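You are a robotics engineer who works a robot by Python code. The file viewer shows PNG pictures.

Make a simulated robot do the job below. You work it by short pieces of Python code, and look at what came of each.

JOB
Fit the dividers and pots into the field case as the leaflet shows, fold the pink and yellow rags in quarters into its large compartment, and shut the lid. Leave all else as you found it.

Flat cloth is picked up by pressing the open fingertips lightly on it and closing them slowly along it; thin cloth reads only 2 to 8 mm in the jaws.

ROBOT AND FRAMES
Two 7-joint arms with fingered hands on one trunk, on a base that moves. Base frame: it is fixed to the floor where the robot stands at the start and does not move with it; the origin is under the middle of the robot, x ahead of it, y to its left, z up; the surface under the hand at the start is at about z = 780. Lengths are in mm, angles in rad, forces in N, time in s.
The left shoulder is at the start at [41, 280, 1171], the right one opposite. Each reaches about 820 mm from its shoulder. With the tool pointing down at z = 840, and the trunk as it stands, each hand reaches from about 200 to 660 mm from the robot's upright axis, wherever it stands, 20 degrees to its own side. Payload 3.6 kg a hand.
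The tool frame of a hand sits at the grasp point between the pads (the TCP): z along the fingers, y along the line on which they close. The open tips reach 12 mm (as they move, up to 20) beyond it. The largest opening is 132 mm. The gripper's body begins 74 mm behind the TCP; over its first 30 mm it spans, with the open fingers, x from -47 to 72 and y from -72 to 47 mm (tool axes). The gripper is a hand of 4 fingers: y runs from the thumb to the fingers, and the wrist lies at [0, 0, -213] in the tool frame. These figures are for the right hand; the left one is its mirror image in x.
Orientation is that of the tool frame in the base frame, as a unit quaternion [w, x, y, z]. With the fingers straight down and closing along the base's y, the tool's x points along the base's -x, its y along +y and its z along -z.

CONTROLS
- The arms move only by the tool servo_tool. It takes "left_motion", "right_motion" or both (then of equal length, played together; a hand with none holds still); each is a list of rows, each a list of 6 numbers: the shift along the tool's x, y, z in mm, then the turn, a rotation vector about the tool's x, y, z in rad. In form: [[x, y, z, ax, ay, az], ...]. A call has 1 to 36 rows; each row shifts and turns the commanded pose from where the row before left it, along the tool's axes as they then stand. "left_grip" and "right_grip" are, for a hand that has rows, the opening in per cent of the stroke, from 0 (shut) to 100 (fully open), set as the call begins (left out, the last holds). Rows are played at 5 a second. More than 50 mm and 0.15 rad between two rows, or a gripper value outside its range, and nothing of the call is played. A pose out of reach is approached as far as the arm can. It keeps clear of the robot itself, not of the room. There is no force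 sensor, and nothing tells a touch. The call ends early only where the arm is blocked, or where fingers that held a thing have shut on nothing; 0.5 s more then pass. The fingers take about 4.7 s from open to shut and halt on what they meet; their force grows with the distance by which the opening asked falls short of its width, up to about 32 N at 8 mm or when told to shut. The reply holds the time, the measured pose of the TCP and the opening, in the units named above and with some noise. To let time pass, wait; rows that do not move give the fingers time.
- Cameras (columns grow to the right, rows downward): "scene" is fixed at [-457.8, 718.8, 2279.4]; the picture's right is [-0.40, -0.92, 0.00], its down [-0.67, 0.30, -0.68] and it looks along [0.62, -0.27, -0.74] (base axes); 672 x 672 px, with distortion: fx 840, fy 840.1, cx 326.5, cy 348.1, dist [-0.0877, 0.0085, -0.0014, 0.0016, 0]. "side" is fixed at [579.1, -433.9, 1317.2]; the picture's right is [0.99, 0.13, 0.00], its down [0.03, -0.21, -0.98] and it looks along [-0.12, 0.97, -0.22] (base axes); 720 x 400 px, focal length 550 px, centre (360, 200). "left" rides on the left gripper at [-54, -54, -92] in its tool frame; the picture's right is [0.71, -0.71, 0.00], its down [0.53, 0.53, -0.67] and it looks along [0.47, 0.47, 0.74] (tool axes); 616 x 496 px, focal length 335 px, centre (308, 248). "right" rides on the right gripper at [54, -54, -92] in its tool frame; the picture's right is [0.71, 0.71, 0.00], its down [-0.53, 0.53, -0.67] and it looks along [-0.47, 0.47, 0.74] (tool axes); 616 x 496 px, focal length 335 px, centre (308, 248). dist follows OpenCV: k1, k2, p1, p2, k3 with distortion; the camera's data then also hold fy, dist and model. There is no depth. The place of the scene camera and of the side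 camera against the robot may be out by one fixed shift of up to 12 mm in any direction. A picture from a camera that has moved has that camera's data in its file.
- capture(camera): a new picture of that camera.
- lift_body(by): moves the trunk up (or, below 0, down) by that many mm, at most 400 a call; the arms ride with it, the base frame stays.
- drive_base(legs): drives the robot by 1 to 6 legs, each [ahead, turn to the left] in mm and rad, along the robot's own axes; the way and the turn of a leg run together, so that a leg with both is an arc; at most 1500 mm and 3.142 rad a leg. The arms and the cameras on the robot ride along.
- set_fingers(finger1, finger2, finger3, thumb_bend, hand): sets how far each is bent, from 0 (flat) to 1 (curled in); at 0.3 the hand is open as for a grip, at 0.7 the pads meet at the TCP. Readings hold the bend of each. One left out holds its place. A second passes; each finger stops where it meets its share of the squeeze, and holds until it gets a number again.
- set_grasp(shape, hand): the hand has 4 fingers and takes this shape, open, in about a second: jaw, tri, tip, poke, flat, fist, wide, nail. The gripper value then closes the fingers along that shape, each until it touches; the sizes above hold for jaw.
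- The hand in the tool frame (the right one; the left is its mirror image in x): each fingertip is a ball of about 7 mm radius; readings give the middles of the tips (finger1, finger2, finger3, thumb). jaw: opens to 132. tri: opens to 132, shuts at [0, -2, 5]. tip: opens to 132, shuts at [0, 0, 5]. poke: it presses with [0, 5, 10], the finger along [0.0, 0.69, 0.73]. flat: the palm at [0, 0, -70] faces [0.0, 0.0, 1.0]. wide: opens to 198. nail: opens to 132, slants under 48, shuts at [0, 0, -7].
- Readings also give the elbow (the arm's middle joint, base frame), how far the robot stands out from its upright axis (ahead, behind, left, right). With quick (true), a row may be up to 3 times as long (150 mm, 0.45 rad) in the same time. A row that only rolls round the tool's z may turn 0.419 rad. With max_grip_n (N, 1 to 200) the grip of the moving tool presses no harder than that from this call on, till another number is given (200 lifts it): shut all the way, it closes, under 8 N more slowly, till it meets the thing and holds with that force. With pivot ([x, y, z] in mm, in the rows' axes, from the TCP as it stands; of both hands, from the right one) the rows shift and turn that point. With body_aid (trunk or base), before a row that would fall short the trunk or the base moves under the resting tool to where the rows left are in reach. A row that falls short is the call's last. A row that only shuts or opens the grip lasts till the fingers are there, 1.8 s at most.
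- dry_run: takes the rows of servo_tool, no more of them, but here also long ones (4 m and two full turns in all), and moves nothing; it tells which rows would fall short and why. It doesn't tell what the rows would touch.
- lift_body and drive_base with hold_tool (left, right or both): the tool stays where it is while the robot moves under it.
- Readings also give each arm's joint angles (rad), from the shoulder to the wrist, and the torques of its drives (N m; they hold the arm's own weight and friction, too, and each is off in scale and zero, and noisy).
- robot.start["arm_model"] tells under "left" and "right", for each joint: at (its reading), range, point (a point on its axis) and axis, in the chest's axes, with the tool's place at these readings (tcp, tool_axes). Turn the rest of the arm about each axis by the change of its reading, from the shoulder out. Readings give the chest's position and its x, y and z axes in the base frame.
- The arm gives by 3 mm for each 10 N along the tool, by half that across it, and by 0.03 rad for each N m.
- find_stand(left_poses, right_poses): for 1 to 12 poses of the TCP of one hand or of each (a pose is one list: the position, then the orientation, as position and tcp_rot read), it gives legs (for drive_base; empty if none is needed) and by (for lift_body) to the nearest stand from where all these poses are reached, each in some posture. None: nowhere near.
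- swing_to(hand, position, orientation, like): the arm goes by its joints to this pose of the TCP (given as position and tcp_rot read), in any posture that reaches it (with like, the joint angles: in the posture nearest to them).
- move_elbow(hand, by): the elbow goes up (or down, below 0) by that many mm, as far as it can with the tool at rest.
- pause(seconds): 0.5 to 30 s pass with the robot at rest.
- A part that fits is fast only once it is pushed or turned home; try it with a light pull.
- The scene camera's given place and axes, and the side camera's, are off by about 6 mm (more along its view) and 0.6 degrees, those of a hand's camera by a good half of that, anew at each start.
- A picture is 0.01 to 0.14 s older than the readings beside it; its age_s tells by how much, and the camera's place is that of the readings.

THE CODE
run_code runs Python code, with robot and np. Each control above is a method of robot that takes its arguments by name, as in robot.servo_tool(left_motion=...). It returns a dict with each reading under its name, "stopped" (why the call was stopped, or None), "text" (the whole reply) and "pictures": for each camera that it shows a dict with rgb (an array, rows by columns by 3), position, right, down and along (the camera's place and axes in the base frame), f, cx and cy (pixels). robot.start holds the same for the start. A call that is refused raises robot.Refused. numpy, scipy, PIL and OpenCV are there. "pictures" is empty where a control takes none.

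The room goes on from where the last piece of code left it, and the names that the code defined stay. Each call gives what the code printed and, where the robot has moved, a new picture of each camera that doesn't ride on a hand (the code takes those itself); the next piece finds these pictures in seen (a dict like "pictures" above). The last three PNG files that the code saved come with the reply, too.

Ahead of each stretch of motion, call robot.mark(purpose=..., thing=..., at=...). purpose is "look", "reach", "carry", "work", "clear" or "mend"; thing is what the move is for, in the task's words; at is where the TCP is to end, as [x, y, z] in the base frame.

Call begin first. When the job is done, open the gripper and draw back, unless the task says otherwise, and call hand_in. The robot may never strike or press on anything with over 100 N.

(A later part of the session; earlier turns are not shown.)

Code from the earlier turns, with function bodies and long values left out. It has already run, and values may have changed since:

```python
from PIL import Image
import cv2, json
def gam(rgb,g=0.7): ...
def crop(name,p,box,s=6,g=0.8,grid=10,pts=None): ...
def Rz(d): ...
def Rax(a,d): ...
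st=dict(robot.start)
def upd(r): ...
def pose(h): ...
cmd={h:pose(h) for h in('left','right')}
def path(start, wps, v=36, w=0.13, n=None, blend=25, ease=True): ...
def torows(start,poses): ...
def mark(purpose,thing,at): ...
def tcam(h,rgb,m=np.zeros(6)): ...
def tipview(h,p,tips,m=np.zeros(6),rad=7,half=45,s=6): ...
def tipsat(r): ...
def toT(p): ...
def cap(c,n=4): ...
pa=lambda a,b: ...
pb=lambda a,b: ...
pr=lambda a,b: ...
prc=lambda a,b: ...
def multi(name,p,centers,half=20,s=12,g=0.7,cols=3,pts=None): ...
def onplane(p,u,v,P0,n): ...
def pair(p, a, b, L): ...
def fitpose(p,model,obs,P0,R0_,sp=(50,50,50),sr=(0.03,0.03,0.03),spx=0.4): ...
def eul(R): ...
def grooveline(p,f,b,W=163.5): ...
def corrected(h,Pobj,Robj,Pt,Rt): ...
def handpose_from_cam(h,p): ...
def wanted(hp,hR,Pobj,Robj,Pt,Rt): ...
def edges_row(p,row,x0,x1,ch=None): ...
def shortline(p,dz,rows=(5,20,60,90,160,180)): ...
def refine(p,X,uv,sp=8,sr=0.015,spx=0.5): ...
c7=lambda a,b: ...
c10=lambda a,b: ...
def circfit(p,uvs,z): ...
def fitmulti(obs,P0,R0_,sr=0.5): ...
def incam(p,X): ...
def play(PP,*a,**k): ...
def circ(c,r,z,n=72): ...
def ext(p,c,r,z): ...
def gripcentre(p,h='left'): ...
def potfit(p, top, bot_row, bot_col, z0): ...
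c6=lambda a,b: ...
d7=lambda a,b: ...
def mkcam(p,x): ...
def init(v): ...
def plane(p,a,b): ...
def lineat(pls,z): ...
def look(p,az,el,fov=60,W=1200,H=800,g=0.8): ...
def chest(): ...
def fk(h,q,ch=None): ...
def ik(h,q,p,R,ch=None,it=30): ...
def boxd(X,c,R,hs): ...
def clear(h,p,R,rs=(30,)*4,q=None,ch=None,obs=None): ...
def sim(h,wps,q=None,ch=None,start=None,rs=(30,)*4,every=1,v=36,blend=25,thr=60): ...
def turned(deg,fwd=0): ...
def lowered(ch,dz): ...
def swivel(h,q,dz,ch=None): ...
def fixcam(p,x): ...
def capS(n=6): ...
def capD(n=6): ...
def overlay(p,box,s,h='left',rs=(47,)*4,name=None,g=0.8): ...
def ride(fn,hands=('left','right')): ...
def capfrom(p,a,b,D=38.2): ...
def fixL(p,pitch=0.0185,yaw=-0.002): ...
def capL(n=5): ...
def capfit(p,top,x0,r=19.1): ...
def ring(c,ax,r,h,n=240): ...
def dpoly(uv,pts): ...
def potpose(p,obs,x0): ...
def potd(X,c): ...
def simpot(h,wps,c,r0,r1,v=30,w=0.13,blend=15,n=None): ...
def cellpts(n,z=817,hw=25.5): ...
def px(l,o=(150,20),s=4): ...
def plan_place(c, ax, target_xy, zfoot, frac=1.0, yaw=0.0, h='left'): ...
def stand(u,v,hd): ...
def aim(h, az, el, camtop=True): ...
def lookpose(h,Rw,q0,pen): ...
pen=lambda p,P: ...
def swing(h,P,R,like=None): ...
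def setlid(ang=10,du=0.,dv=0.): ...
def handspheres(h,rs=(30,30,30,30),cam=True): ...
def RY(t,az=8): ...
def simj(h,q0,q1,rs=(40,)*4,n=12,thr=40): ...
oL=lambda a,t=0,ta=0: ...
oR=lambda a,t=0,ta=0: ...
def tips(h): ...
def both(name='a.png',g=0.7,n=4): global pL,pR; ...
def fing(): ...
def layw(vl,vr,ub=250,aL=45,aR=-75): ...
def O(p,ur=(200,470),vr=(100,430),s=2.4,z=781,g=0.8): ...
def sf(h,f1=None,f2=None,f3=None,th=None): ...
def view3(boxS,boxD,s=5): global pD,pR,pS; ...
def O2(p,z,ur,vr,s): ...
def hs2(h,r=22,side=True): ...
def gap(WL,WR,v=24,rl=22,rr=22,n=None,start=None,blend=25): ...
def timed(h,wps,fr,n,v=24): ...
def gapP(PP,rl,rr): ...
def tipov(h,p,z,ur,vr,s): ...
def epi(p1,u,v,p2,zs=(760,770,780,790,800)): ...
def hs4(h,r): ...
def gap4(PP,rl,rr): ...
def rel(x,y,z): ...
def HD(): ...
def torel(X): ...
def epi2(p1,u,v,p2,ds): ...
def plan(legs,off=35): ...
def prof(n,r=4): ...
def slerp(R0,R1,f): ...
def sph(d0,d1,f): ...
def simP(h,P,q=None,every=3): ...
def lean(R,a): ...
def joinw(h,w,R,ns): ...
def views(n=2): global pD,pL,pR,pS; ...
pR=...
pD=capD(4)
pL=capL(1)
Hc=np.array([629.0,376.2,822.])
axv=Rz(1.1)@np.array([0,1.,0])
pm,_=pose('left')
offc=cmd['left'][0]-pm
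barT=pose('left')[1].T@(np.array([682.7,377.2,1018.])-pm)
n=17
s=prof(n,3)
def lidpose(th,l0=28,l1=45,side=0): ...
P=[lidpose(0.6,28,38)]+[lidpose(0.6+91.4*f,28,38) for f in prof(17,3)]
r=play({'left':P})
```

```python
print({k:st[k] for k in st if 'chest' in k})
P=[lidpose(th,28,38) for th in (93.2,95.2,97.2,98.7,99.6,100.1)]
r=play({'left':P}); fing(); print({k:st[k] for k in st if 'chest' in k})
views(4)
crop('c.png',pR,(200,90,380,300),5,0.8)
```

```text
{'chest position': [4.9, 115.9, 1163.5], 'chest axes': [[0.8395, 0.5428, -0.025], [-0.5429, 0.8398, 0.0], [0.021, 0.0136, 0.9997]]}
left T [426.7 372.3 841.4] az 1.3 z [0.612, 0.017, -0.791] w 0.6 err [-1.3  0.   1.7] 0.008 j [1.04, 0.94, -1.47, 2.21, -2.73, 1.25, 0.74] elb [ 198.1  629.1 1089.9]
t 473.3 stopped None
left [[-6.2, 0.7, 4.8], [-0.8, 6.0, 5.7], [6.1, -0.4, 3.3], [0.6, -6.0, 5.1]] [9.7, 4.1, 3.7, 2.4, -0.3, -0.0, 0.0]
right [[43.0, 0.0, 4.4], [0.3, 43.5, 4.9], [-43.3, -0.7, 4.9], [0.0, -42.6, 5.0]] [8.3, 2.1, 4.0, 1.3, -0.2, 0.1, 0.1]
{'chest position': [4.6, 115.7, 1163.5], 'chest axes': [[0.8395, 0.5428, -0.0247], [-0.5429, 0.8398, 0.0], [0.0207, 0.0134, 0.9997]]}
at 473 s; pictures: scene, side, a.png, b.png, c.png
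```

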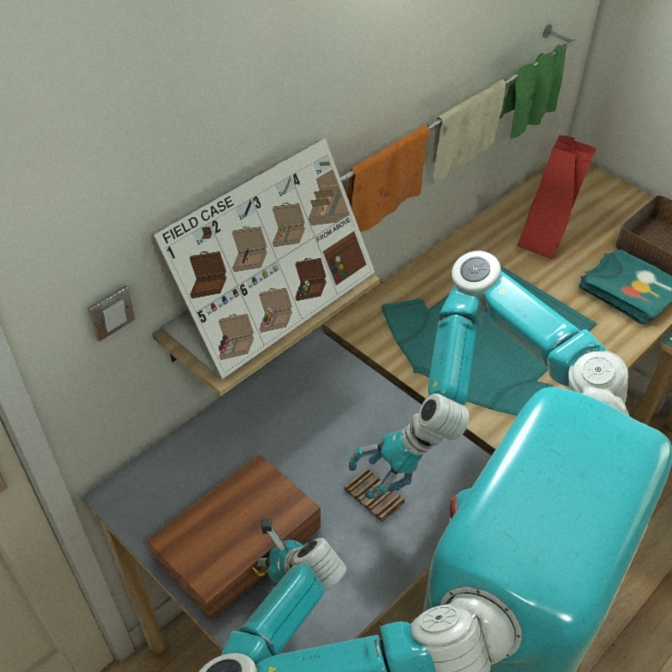

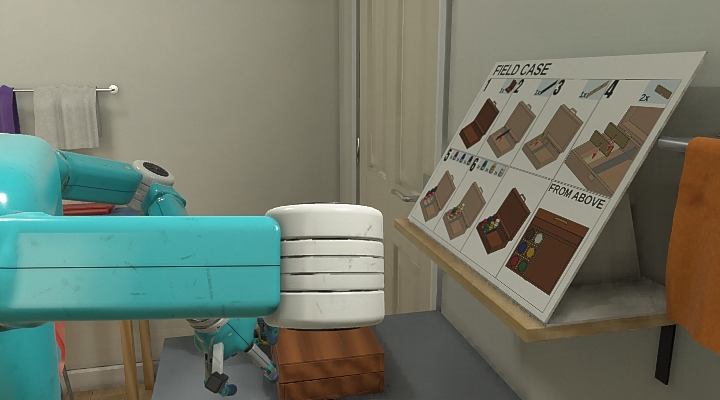

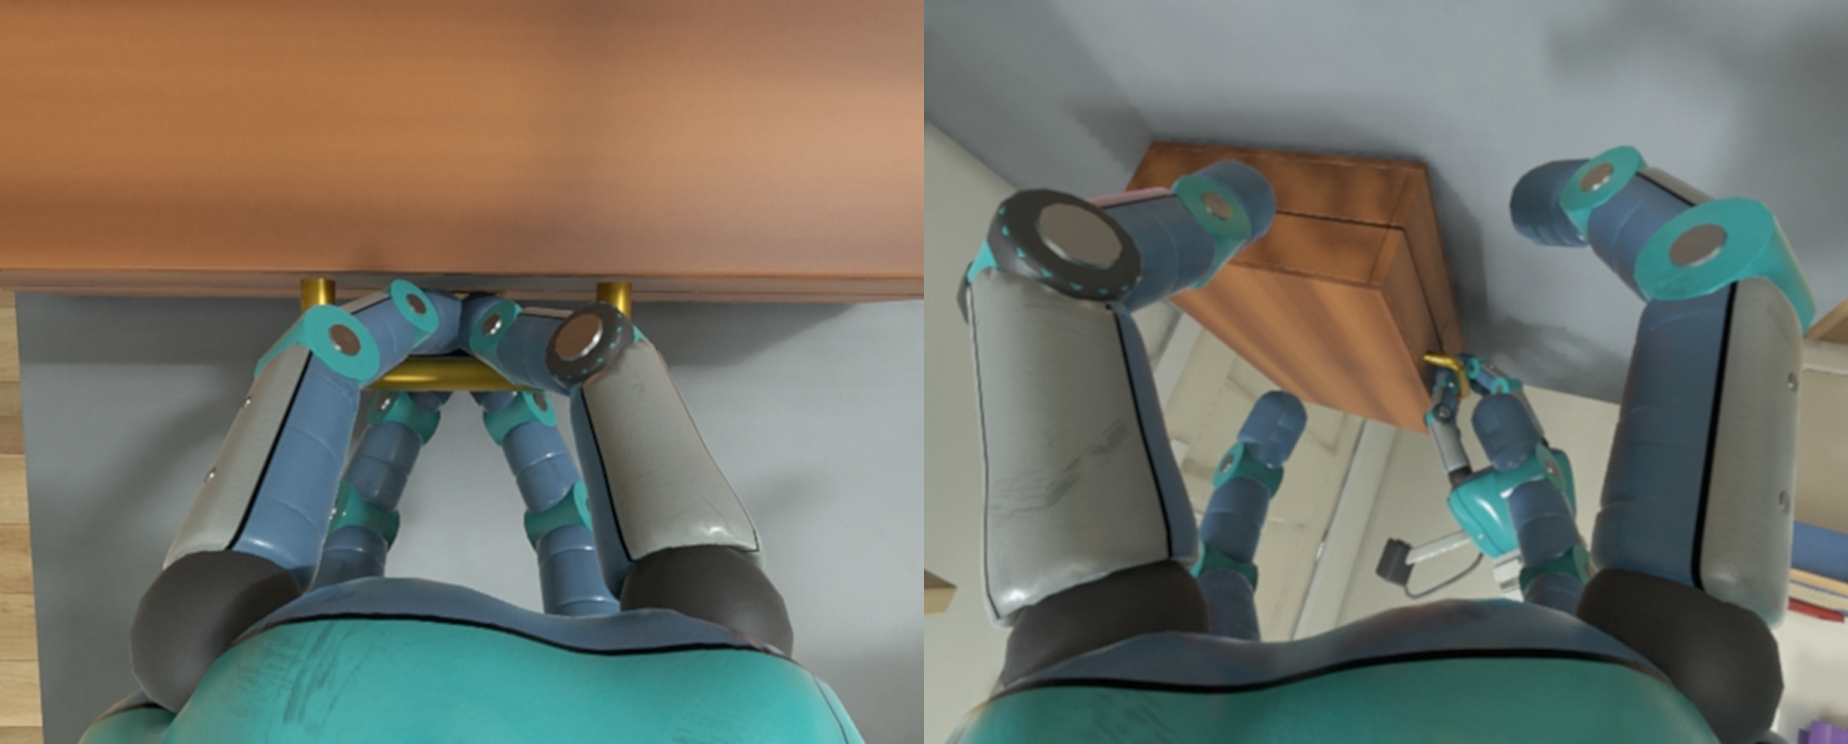

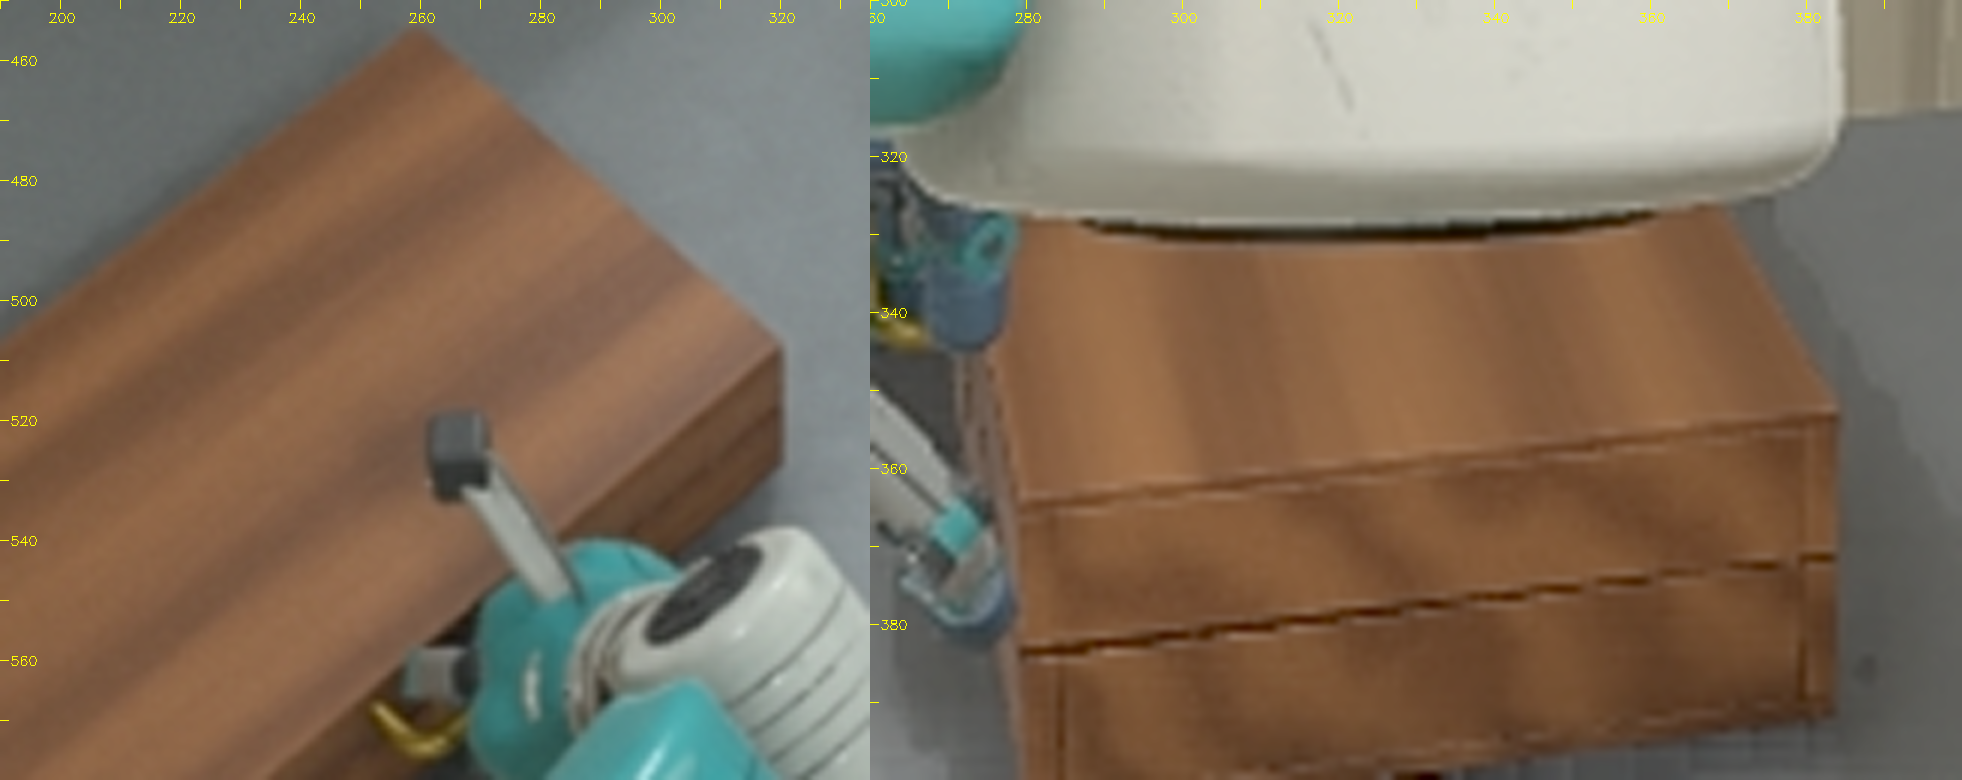

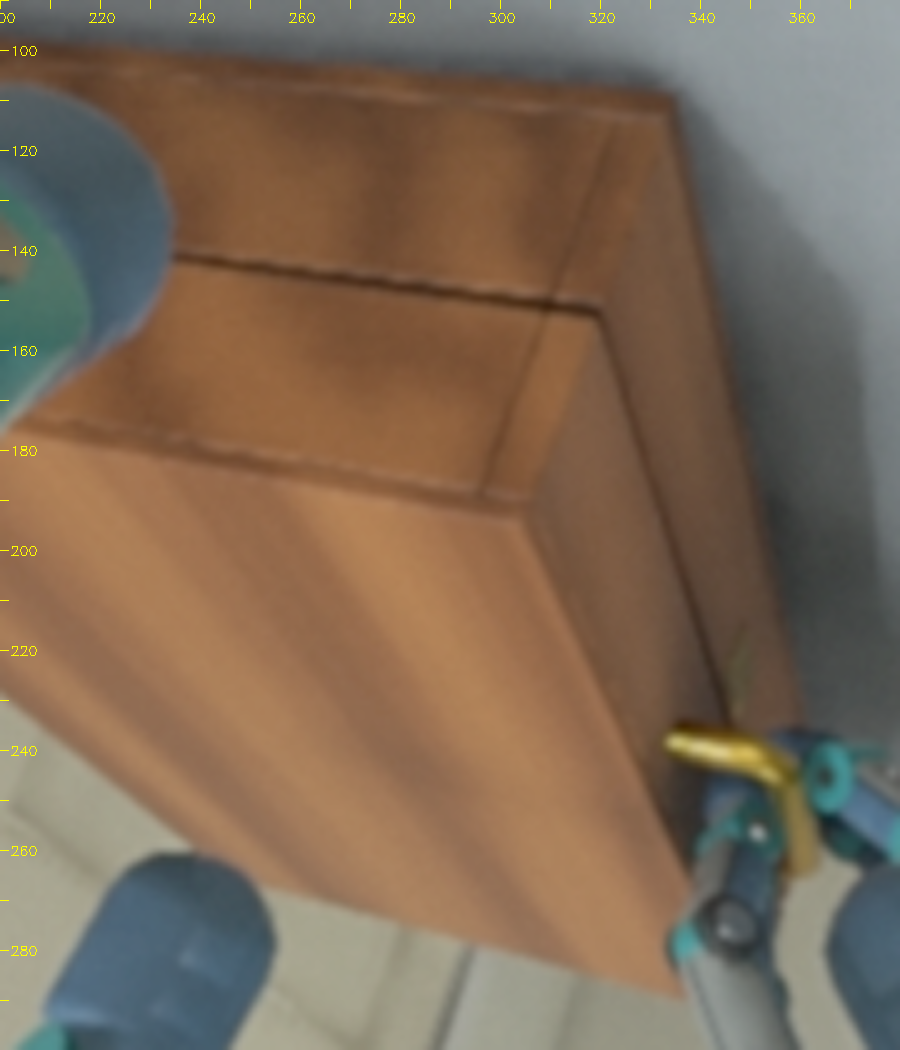

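```python
pR0,pD0=pR,pD
p,R=cmd['left']
r=play({'left':[(p+[0,0,-1.6],R),(p+[0,0,-3.2],R)]}); fing()
pR=cap('right',5); pD=capD(6); pL=capL(2)
a=np.vstack([crop(None,q,(230,125,340,175),8,0.8) for q in (pR0,pR)]); b=np.vstack([crop(None,q,(275,350,390,400),8,0.7) for q in (pD0,pD)])
Image.fromarray(np.hstack([a,b])).save('a.png'); crop('b.png',pL,(180,160,440,300),4,0.8)
```

```text
left T [426.4 372.5 839.5] az 1.3 z [0.612, 0.017, -0.791] w 0.6 err [-1.5  0.2  3. ] 0.008 j [1.04, 0.94, -1.47, 2.2, -2.74, 1.25, 0.74] elb [ 198.2  629.1 1089. ]
t 473.9 stopped None
left [[-6.2, 0.7, 4.8], [-0.8, 6.0, 5.7], [6.1, -0.4, 3.3], [0.6, -6.0, 5.1]] [8.9, 4.2, 3.3, 2.3, -0.1, -0.0, 0.0]
right [[43.0, 0.0, 4.4], [0.3, 43.5, 4.9], [-43.3, -0.7, 4.9], [0.0, -42.6, 5.0]] [8.3, 2.1, 4.0, 1.4, -0.2, 0.1, 0.2]
at 474 s; pictures: scene, side, a.png, b.png
```

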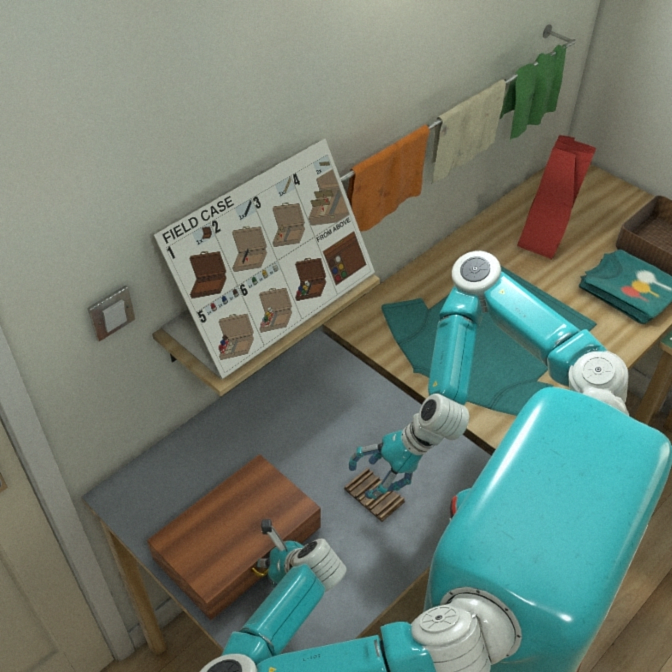

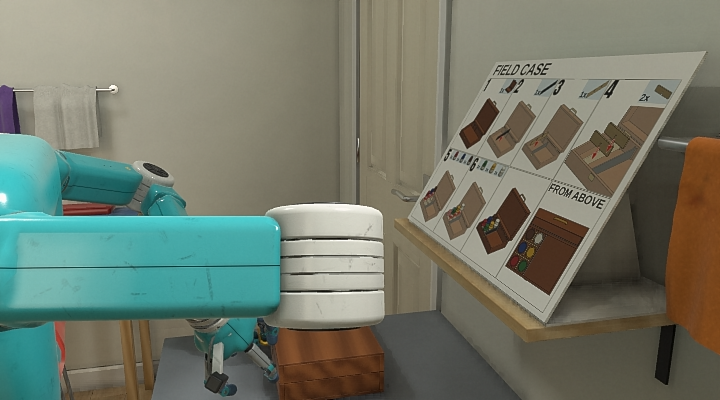

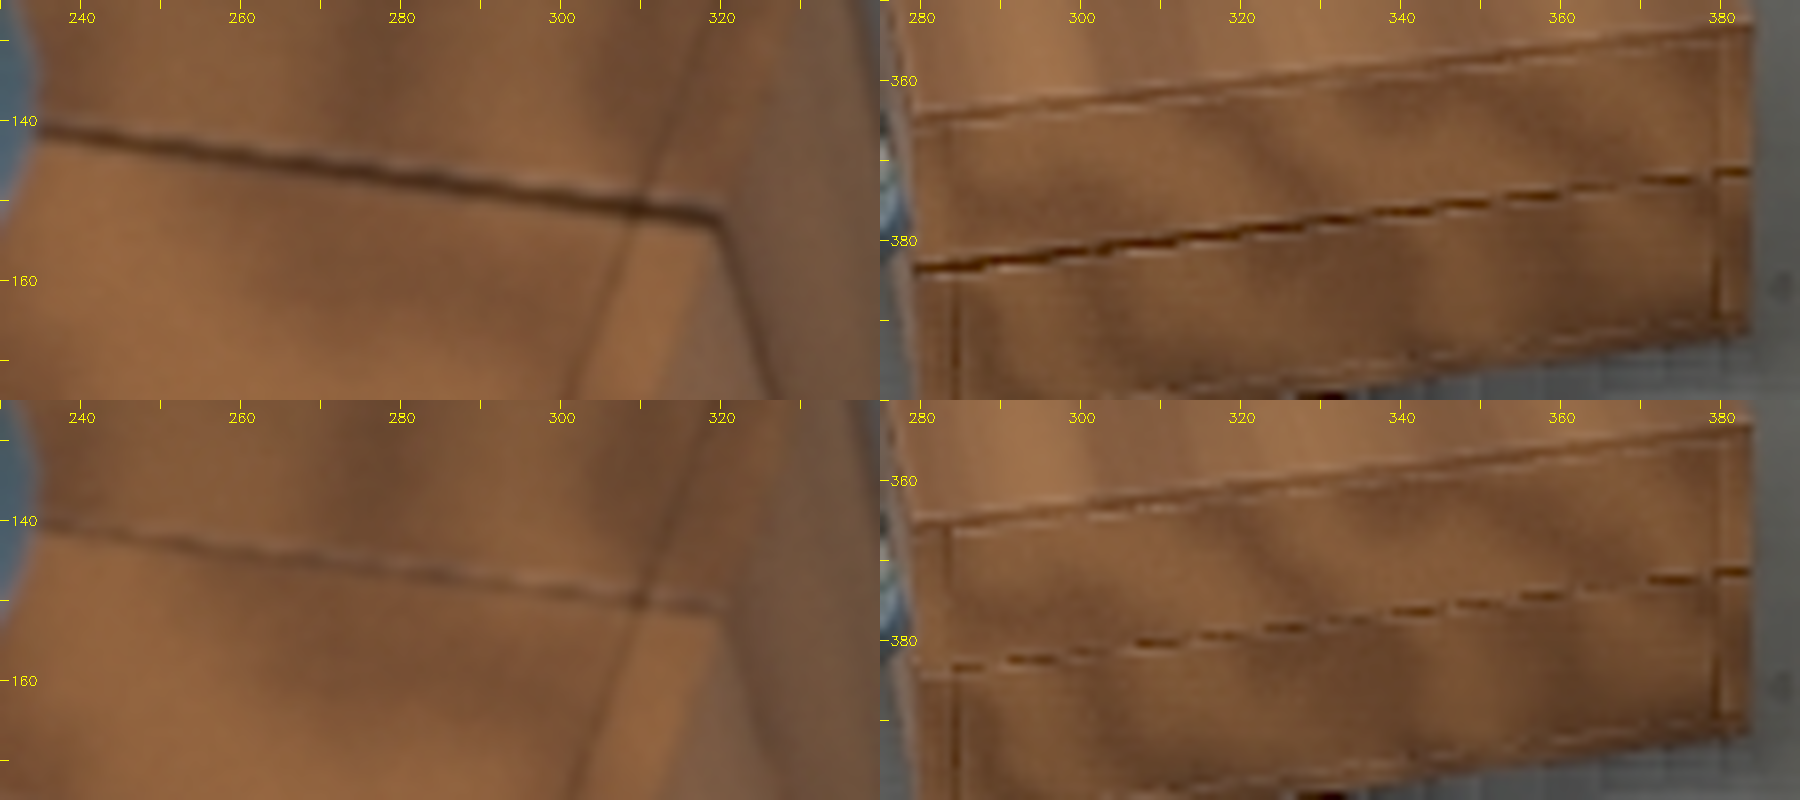

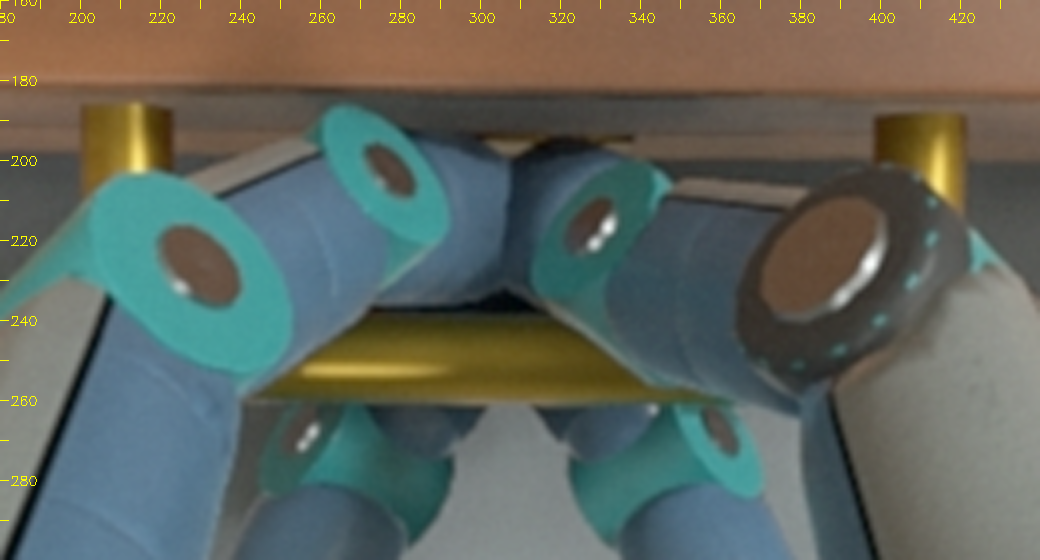

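```python
p,R=cmd['left']; z=R[:,2]
P1=[(p+[0,0,0.5],R)]*3+[(p+[0,0,0.5]-z*d,R) for d in (5,14,26)]
pe=np.array([350,420,990.]); Re=oL(5,15,0)
P2=path(P1[-1],[(pe,Re)],v=30)
pr,Rr=cmd['right']; pre=np.array([372,40,975.]); Rre=oR(-92,16,35)
PR2=path(cmd['right'],[(pre,Rre)],n=len(P2))
r=robot.dry_run(left_motion=torows(cmd['left'],P1+P2),right_motion=torows(cmd['right'],[cmd['right']]*len(P1)+PR2)); print(r['text'])
if 'every row is in reach' in r['text']:
    mark('clear','the lid',pe)
    r=play({'left':P1},lg=19); fing()
    pR=cap('right',3); pL=capL(1)
    Image.fromarray(np.hstack([cv2.resize(gam(q['rgb'],0.9),None,fx=1.5,fy=1.5,interpolation=cv2.INTER_CUBIC) for q in (pL,pR)])).save('a.png')
```

```text
every row is in reach
left fingertips at the last pose, as now bent (base frame): [[187.0, 520.0, 985.0], [179.0, 516.0, 983.0], [182.0, 507.0, 984.0], [190.0, 512.0, 985.0]]
right fingertips at the last pose, as now bent (base frame): [[318.0, 127.0, 959.0], [298.0, 184.0, 968.0], [355.0, 201.0, 982.0], [374.0, 145.0, 972.0]]
left T [410.4 371.3 856.5] az 1.7 z [0.615, 0.013, -0.788] w 24.9 err [-1.5 -0.7 -1. ] 0.009 j [1.06, 0.98, -1.47, 2.29, -2.73, 1.29, 0.77] elb [ 193.8  635.  1099.1]
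t 477.0 stopped None
left [[-19.1, 0.5, 6.7], [0.6, 18.3, 5.7], [19.0, 0.3, 5.2], [-0.7, -20.1, 5.8]] [9.4, 4.1, 3.8, 1.7, -0.5, 0.1, 0.1]
right [[43.0, 0.0, 4.4], [0.3, 43.5, 4.9], [-43.3, -0.7, 4.9], [0.0, -42.6, 5.0]] [8.4, 2.1, 4.0, 1.4, -0.2, 0.1, 0.1]
at 477 s; pictures: scene, side, a.png
```

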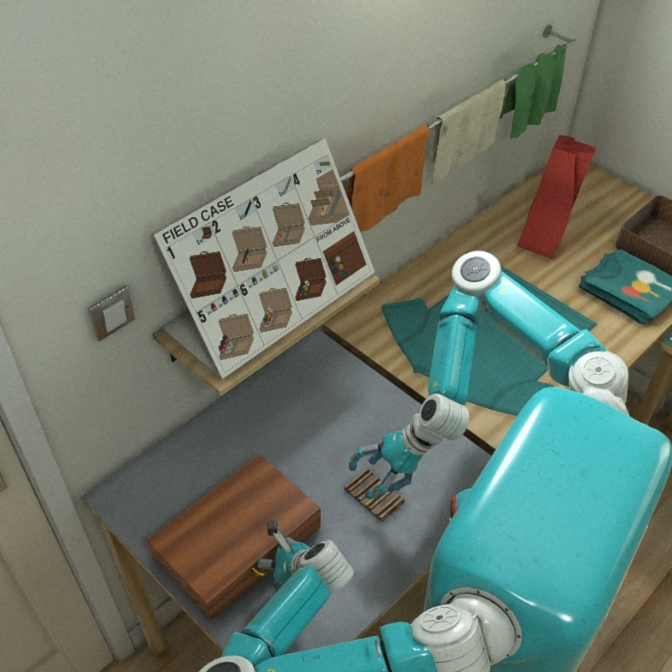

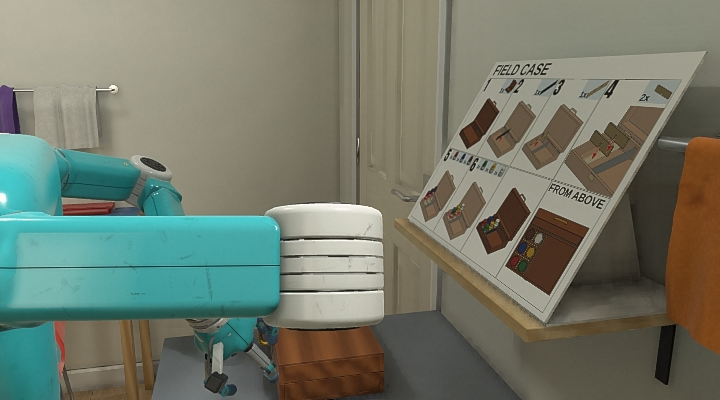

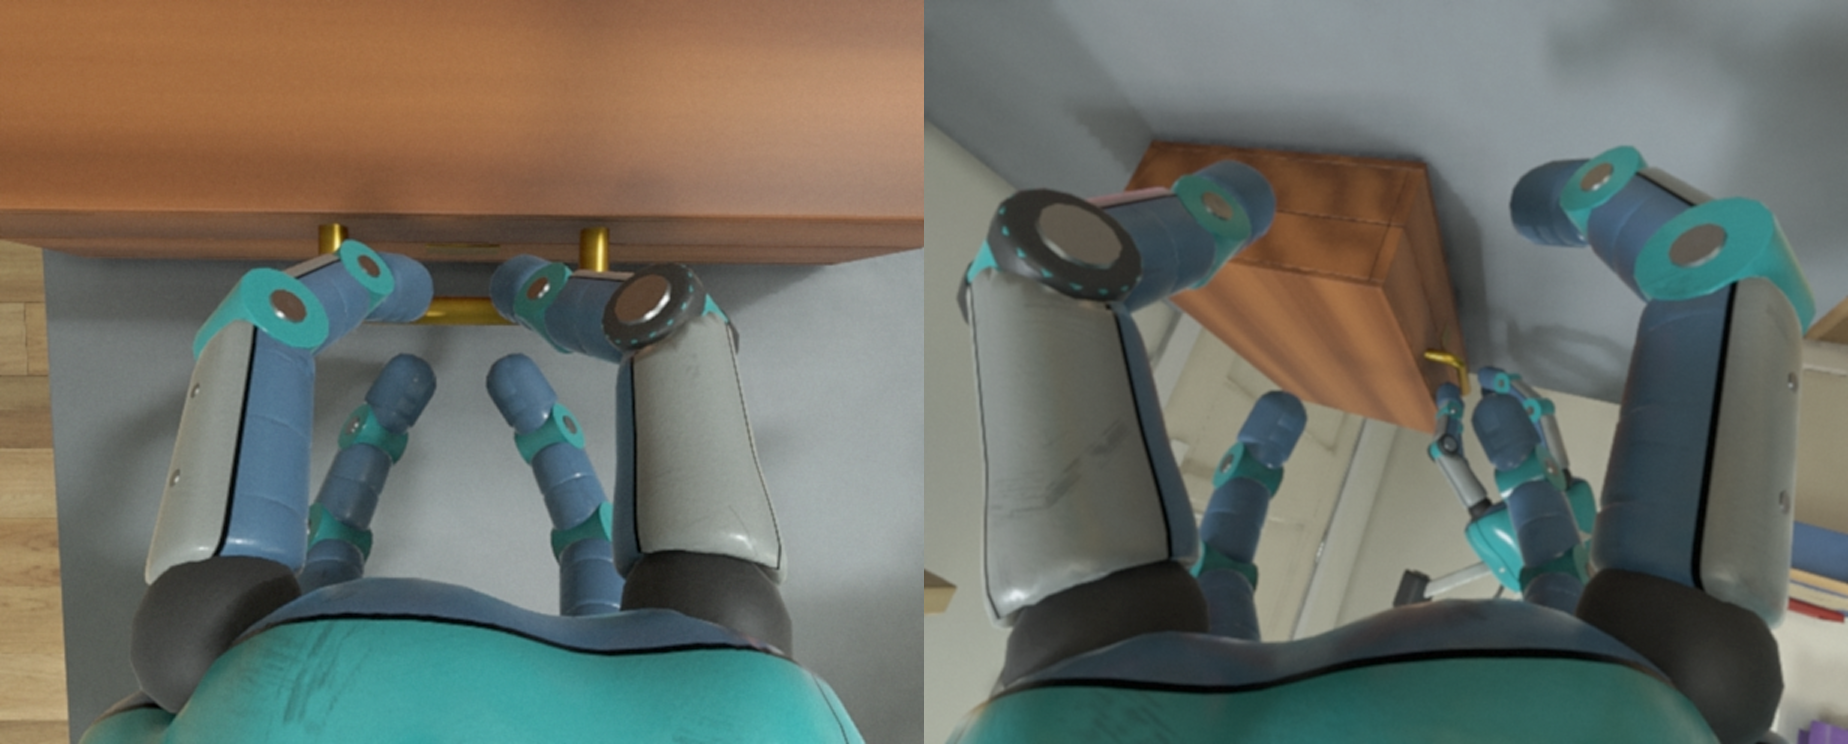

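```python
r=play({'left':P2,'right':PR2},lg=100,rg=100)
pS=capS(6); pD=capD(6); pL=capL(3); pR=cap('right',3)
s0=robot.start['pictures']['scene']['rgb']
Image.fromarray(np.hstack([cv2.resize(gam(x,0.85),None,fx=1.4,fy=1.4,interpolation=cv2.INTER_CUBIC) for x in (s0,pS['rgb'])])).save('a.png')
Image.fromarray(np.hstack([cv2.resize(gam(q['rgb'],0.9),None,fx=1.5,fy=1.5,interpolation=cv2.INTER_CUBIC) for q in (pL,pR)])).save('b.png')
d0=robot.start['pictures']['side']['rgb']
Image.fromarray(np.vstack([cv2.resize(gam(x,0.8),None,fx=1.5,fy=1.5,interpolation=cv2.INTER_CUBIC) for x in (d0,pD['rgb'])])).save('c.png')
```

```text
left T [348.3 419.7 988.9] az 5.6 z [0.263, -0.001, -0.965] w 131.9 err [-1.7 -0.3 -1.1] 0.008 j [1.39, 1.32, -1.25, 2.4, -1.72, 1.35, 0.5] elb [ 147.7  668.8 1226.1]
right T [370.7  38.7 975.2] az -91.2 z [0.225, 0.146, -0.963] w 130.0 err [-1.3 -1.3  0.2] 0.012 j [1.17, 0.83, -0.98, 2.51, 1.27, -1.77, -0.28] elb [ 436.3 -251.5 1120. ]
t 479.7 stopped None
at 480 s; pictures: scene, side, a.png, b.png, c.png
```

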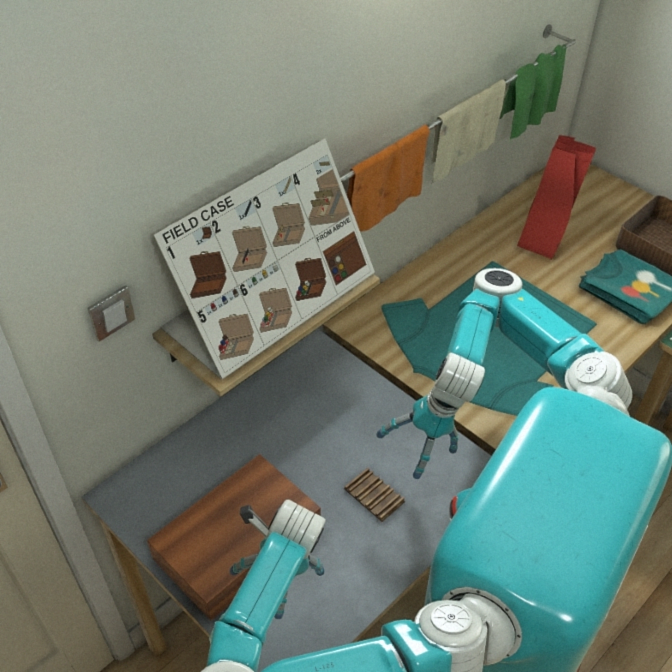

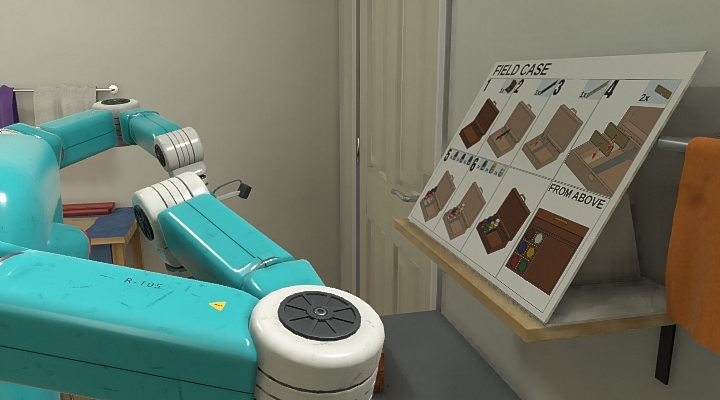

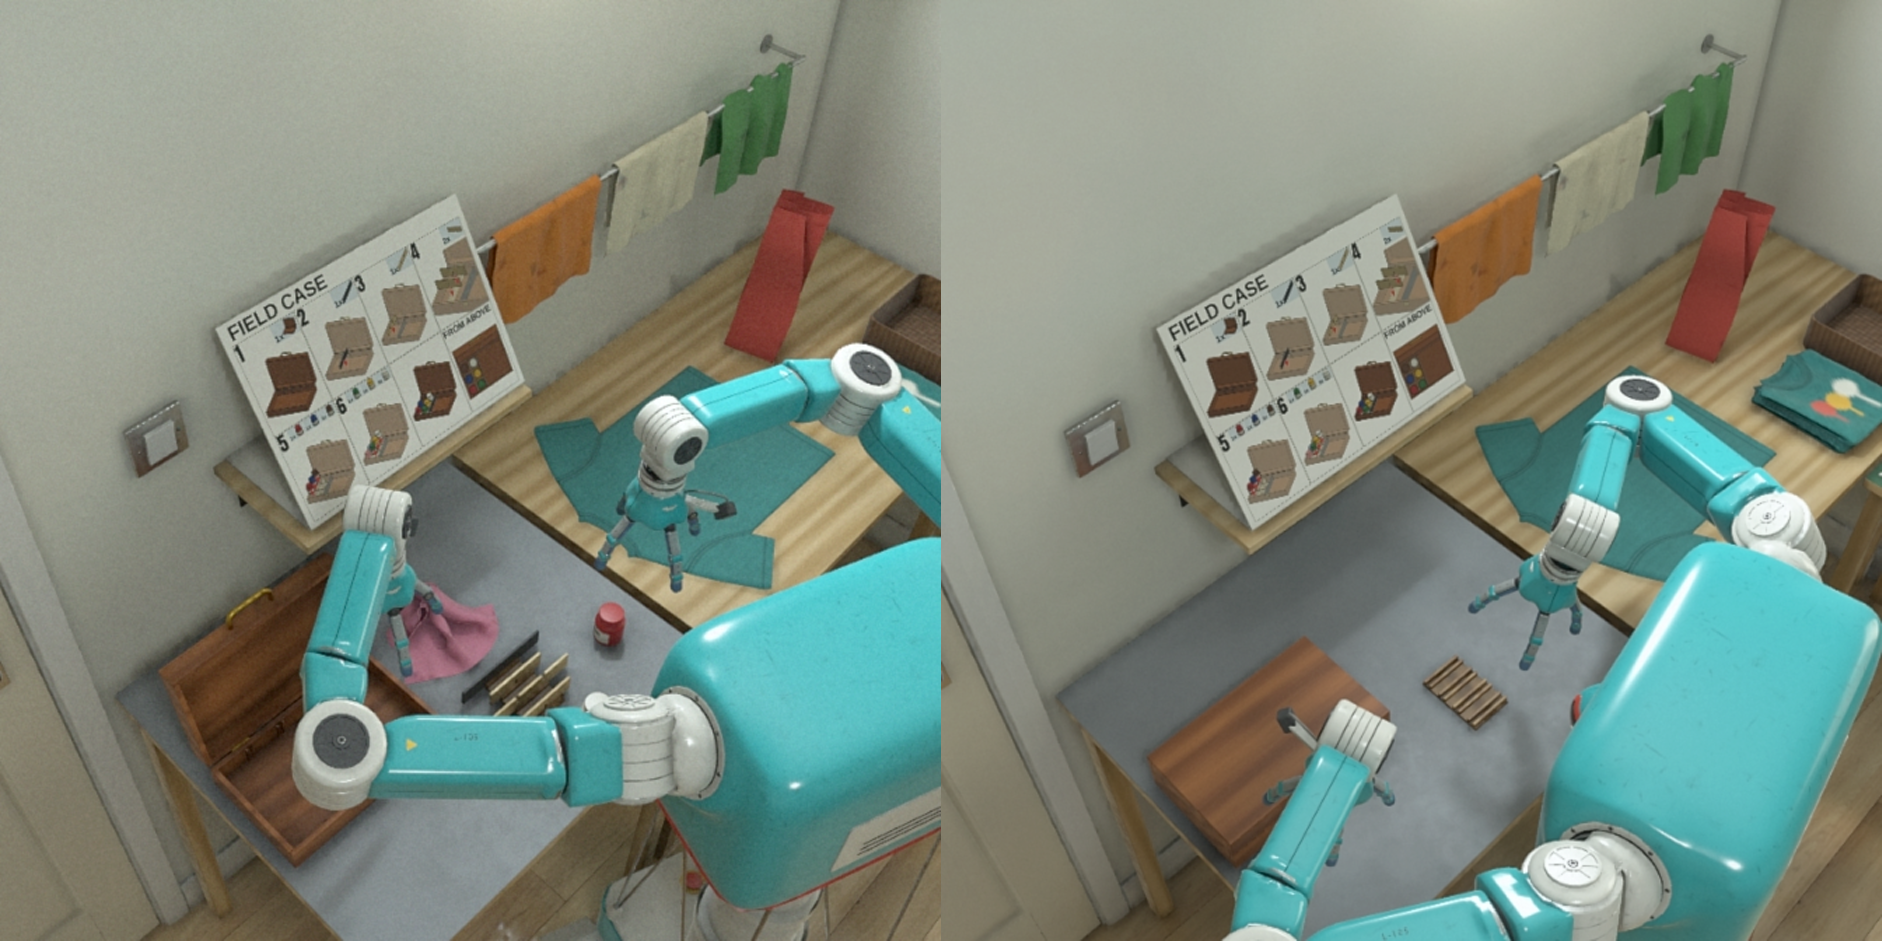

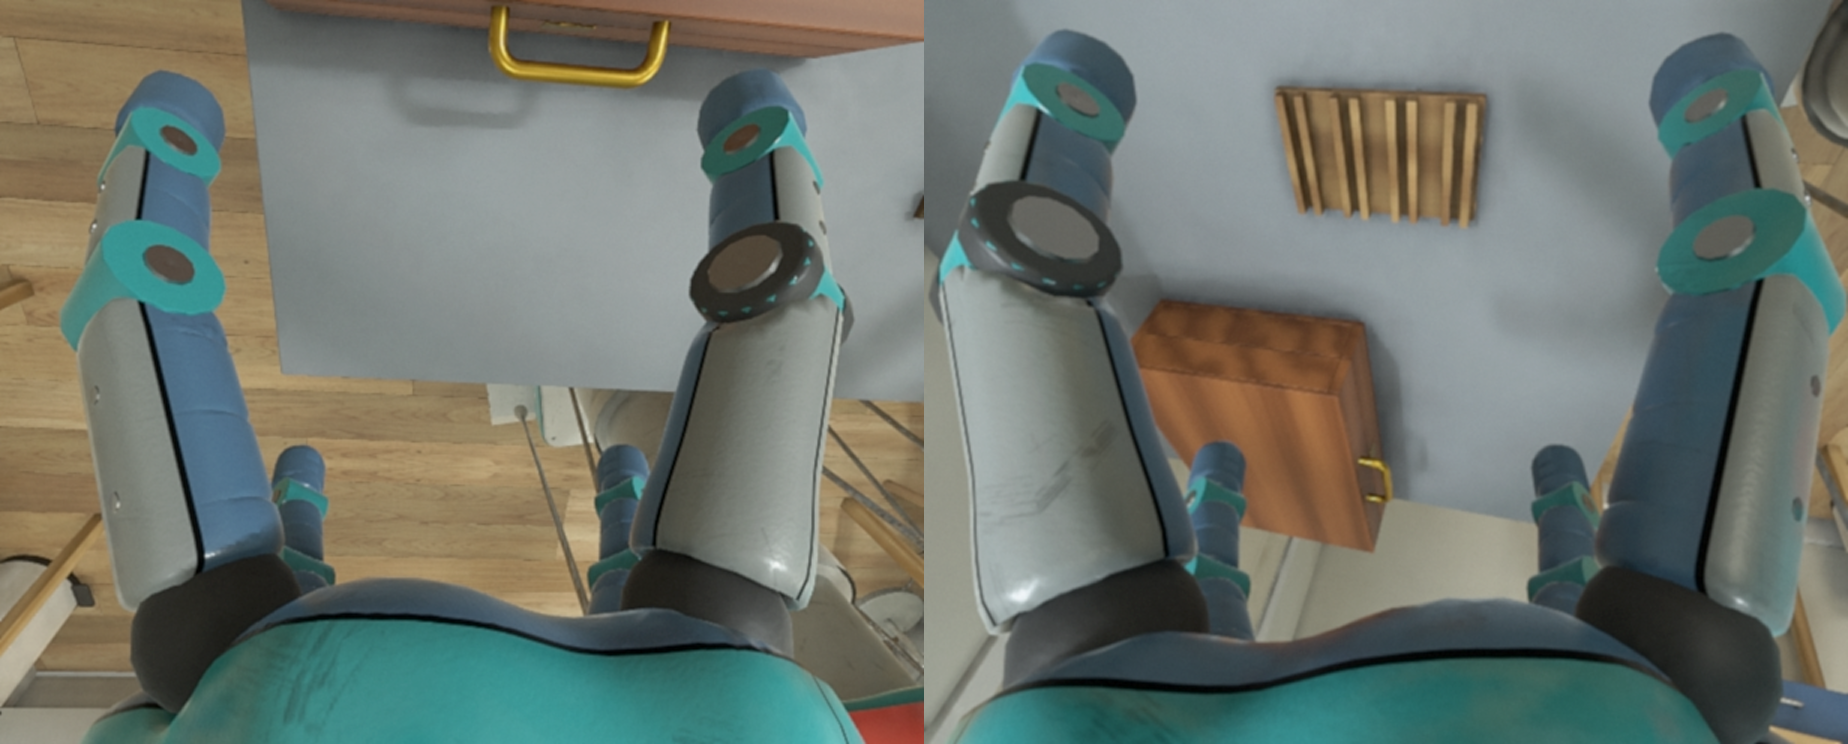

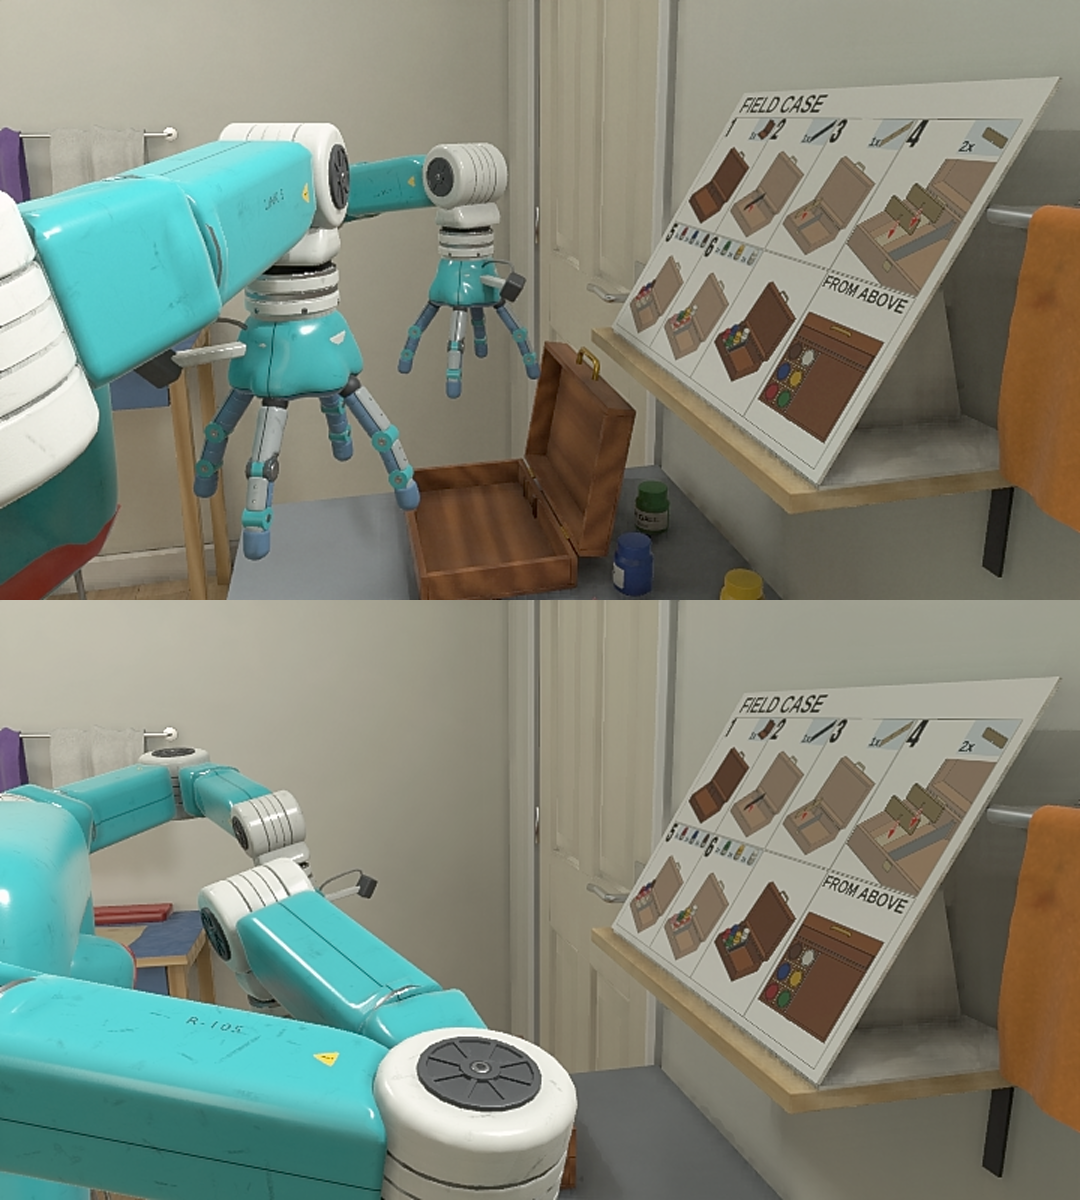

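Request:
hand_in()

```text
Handed in.
```

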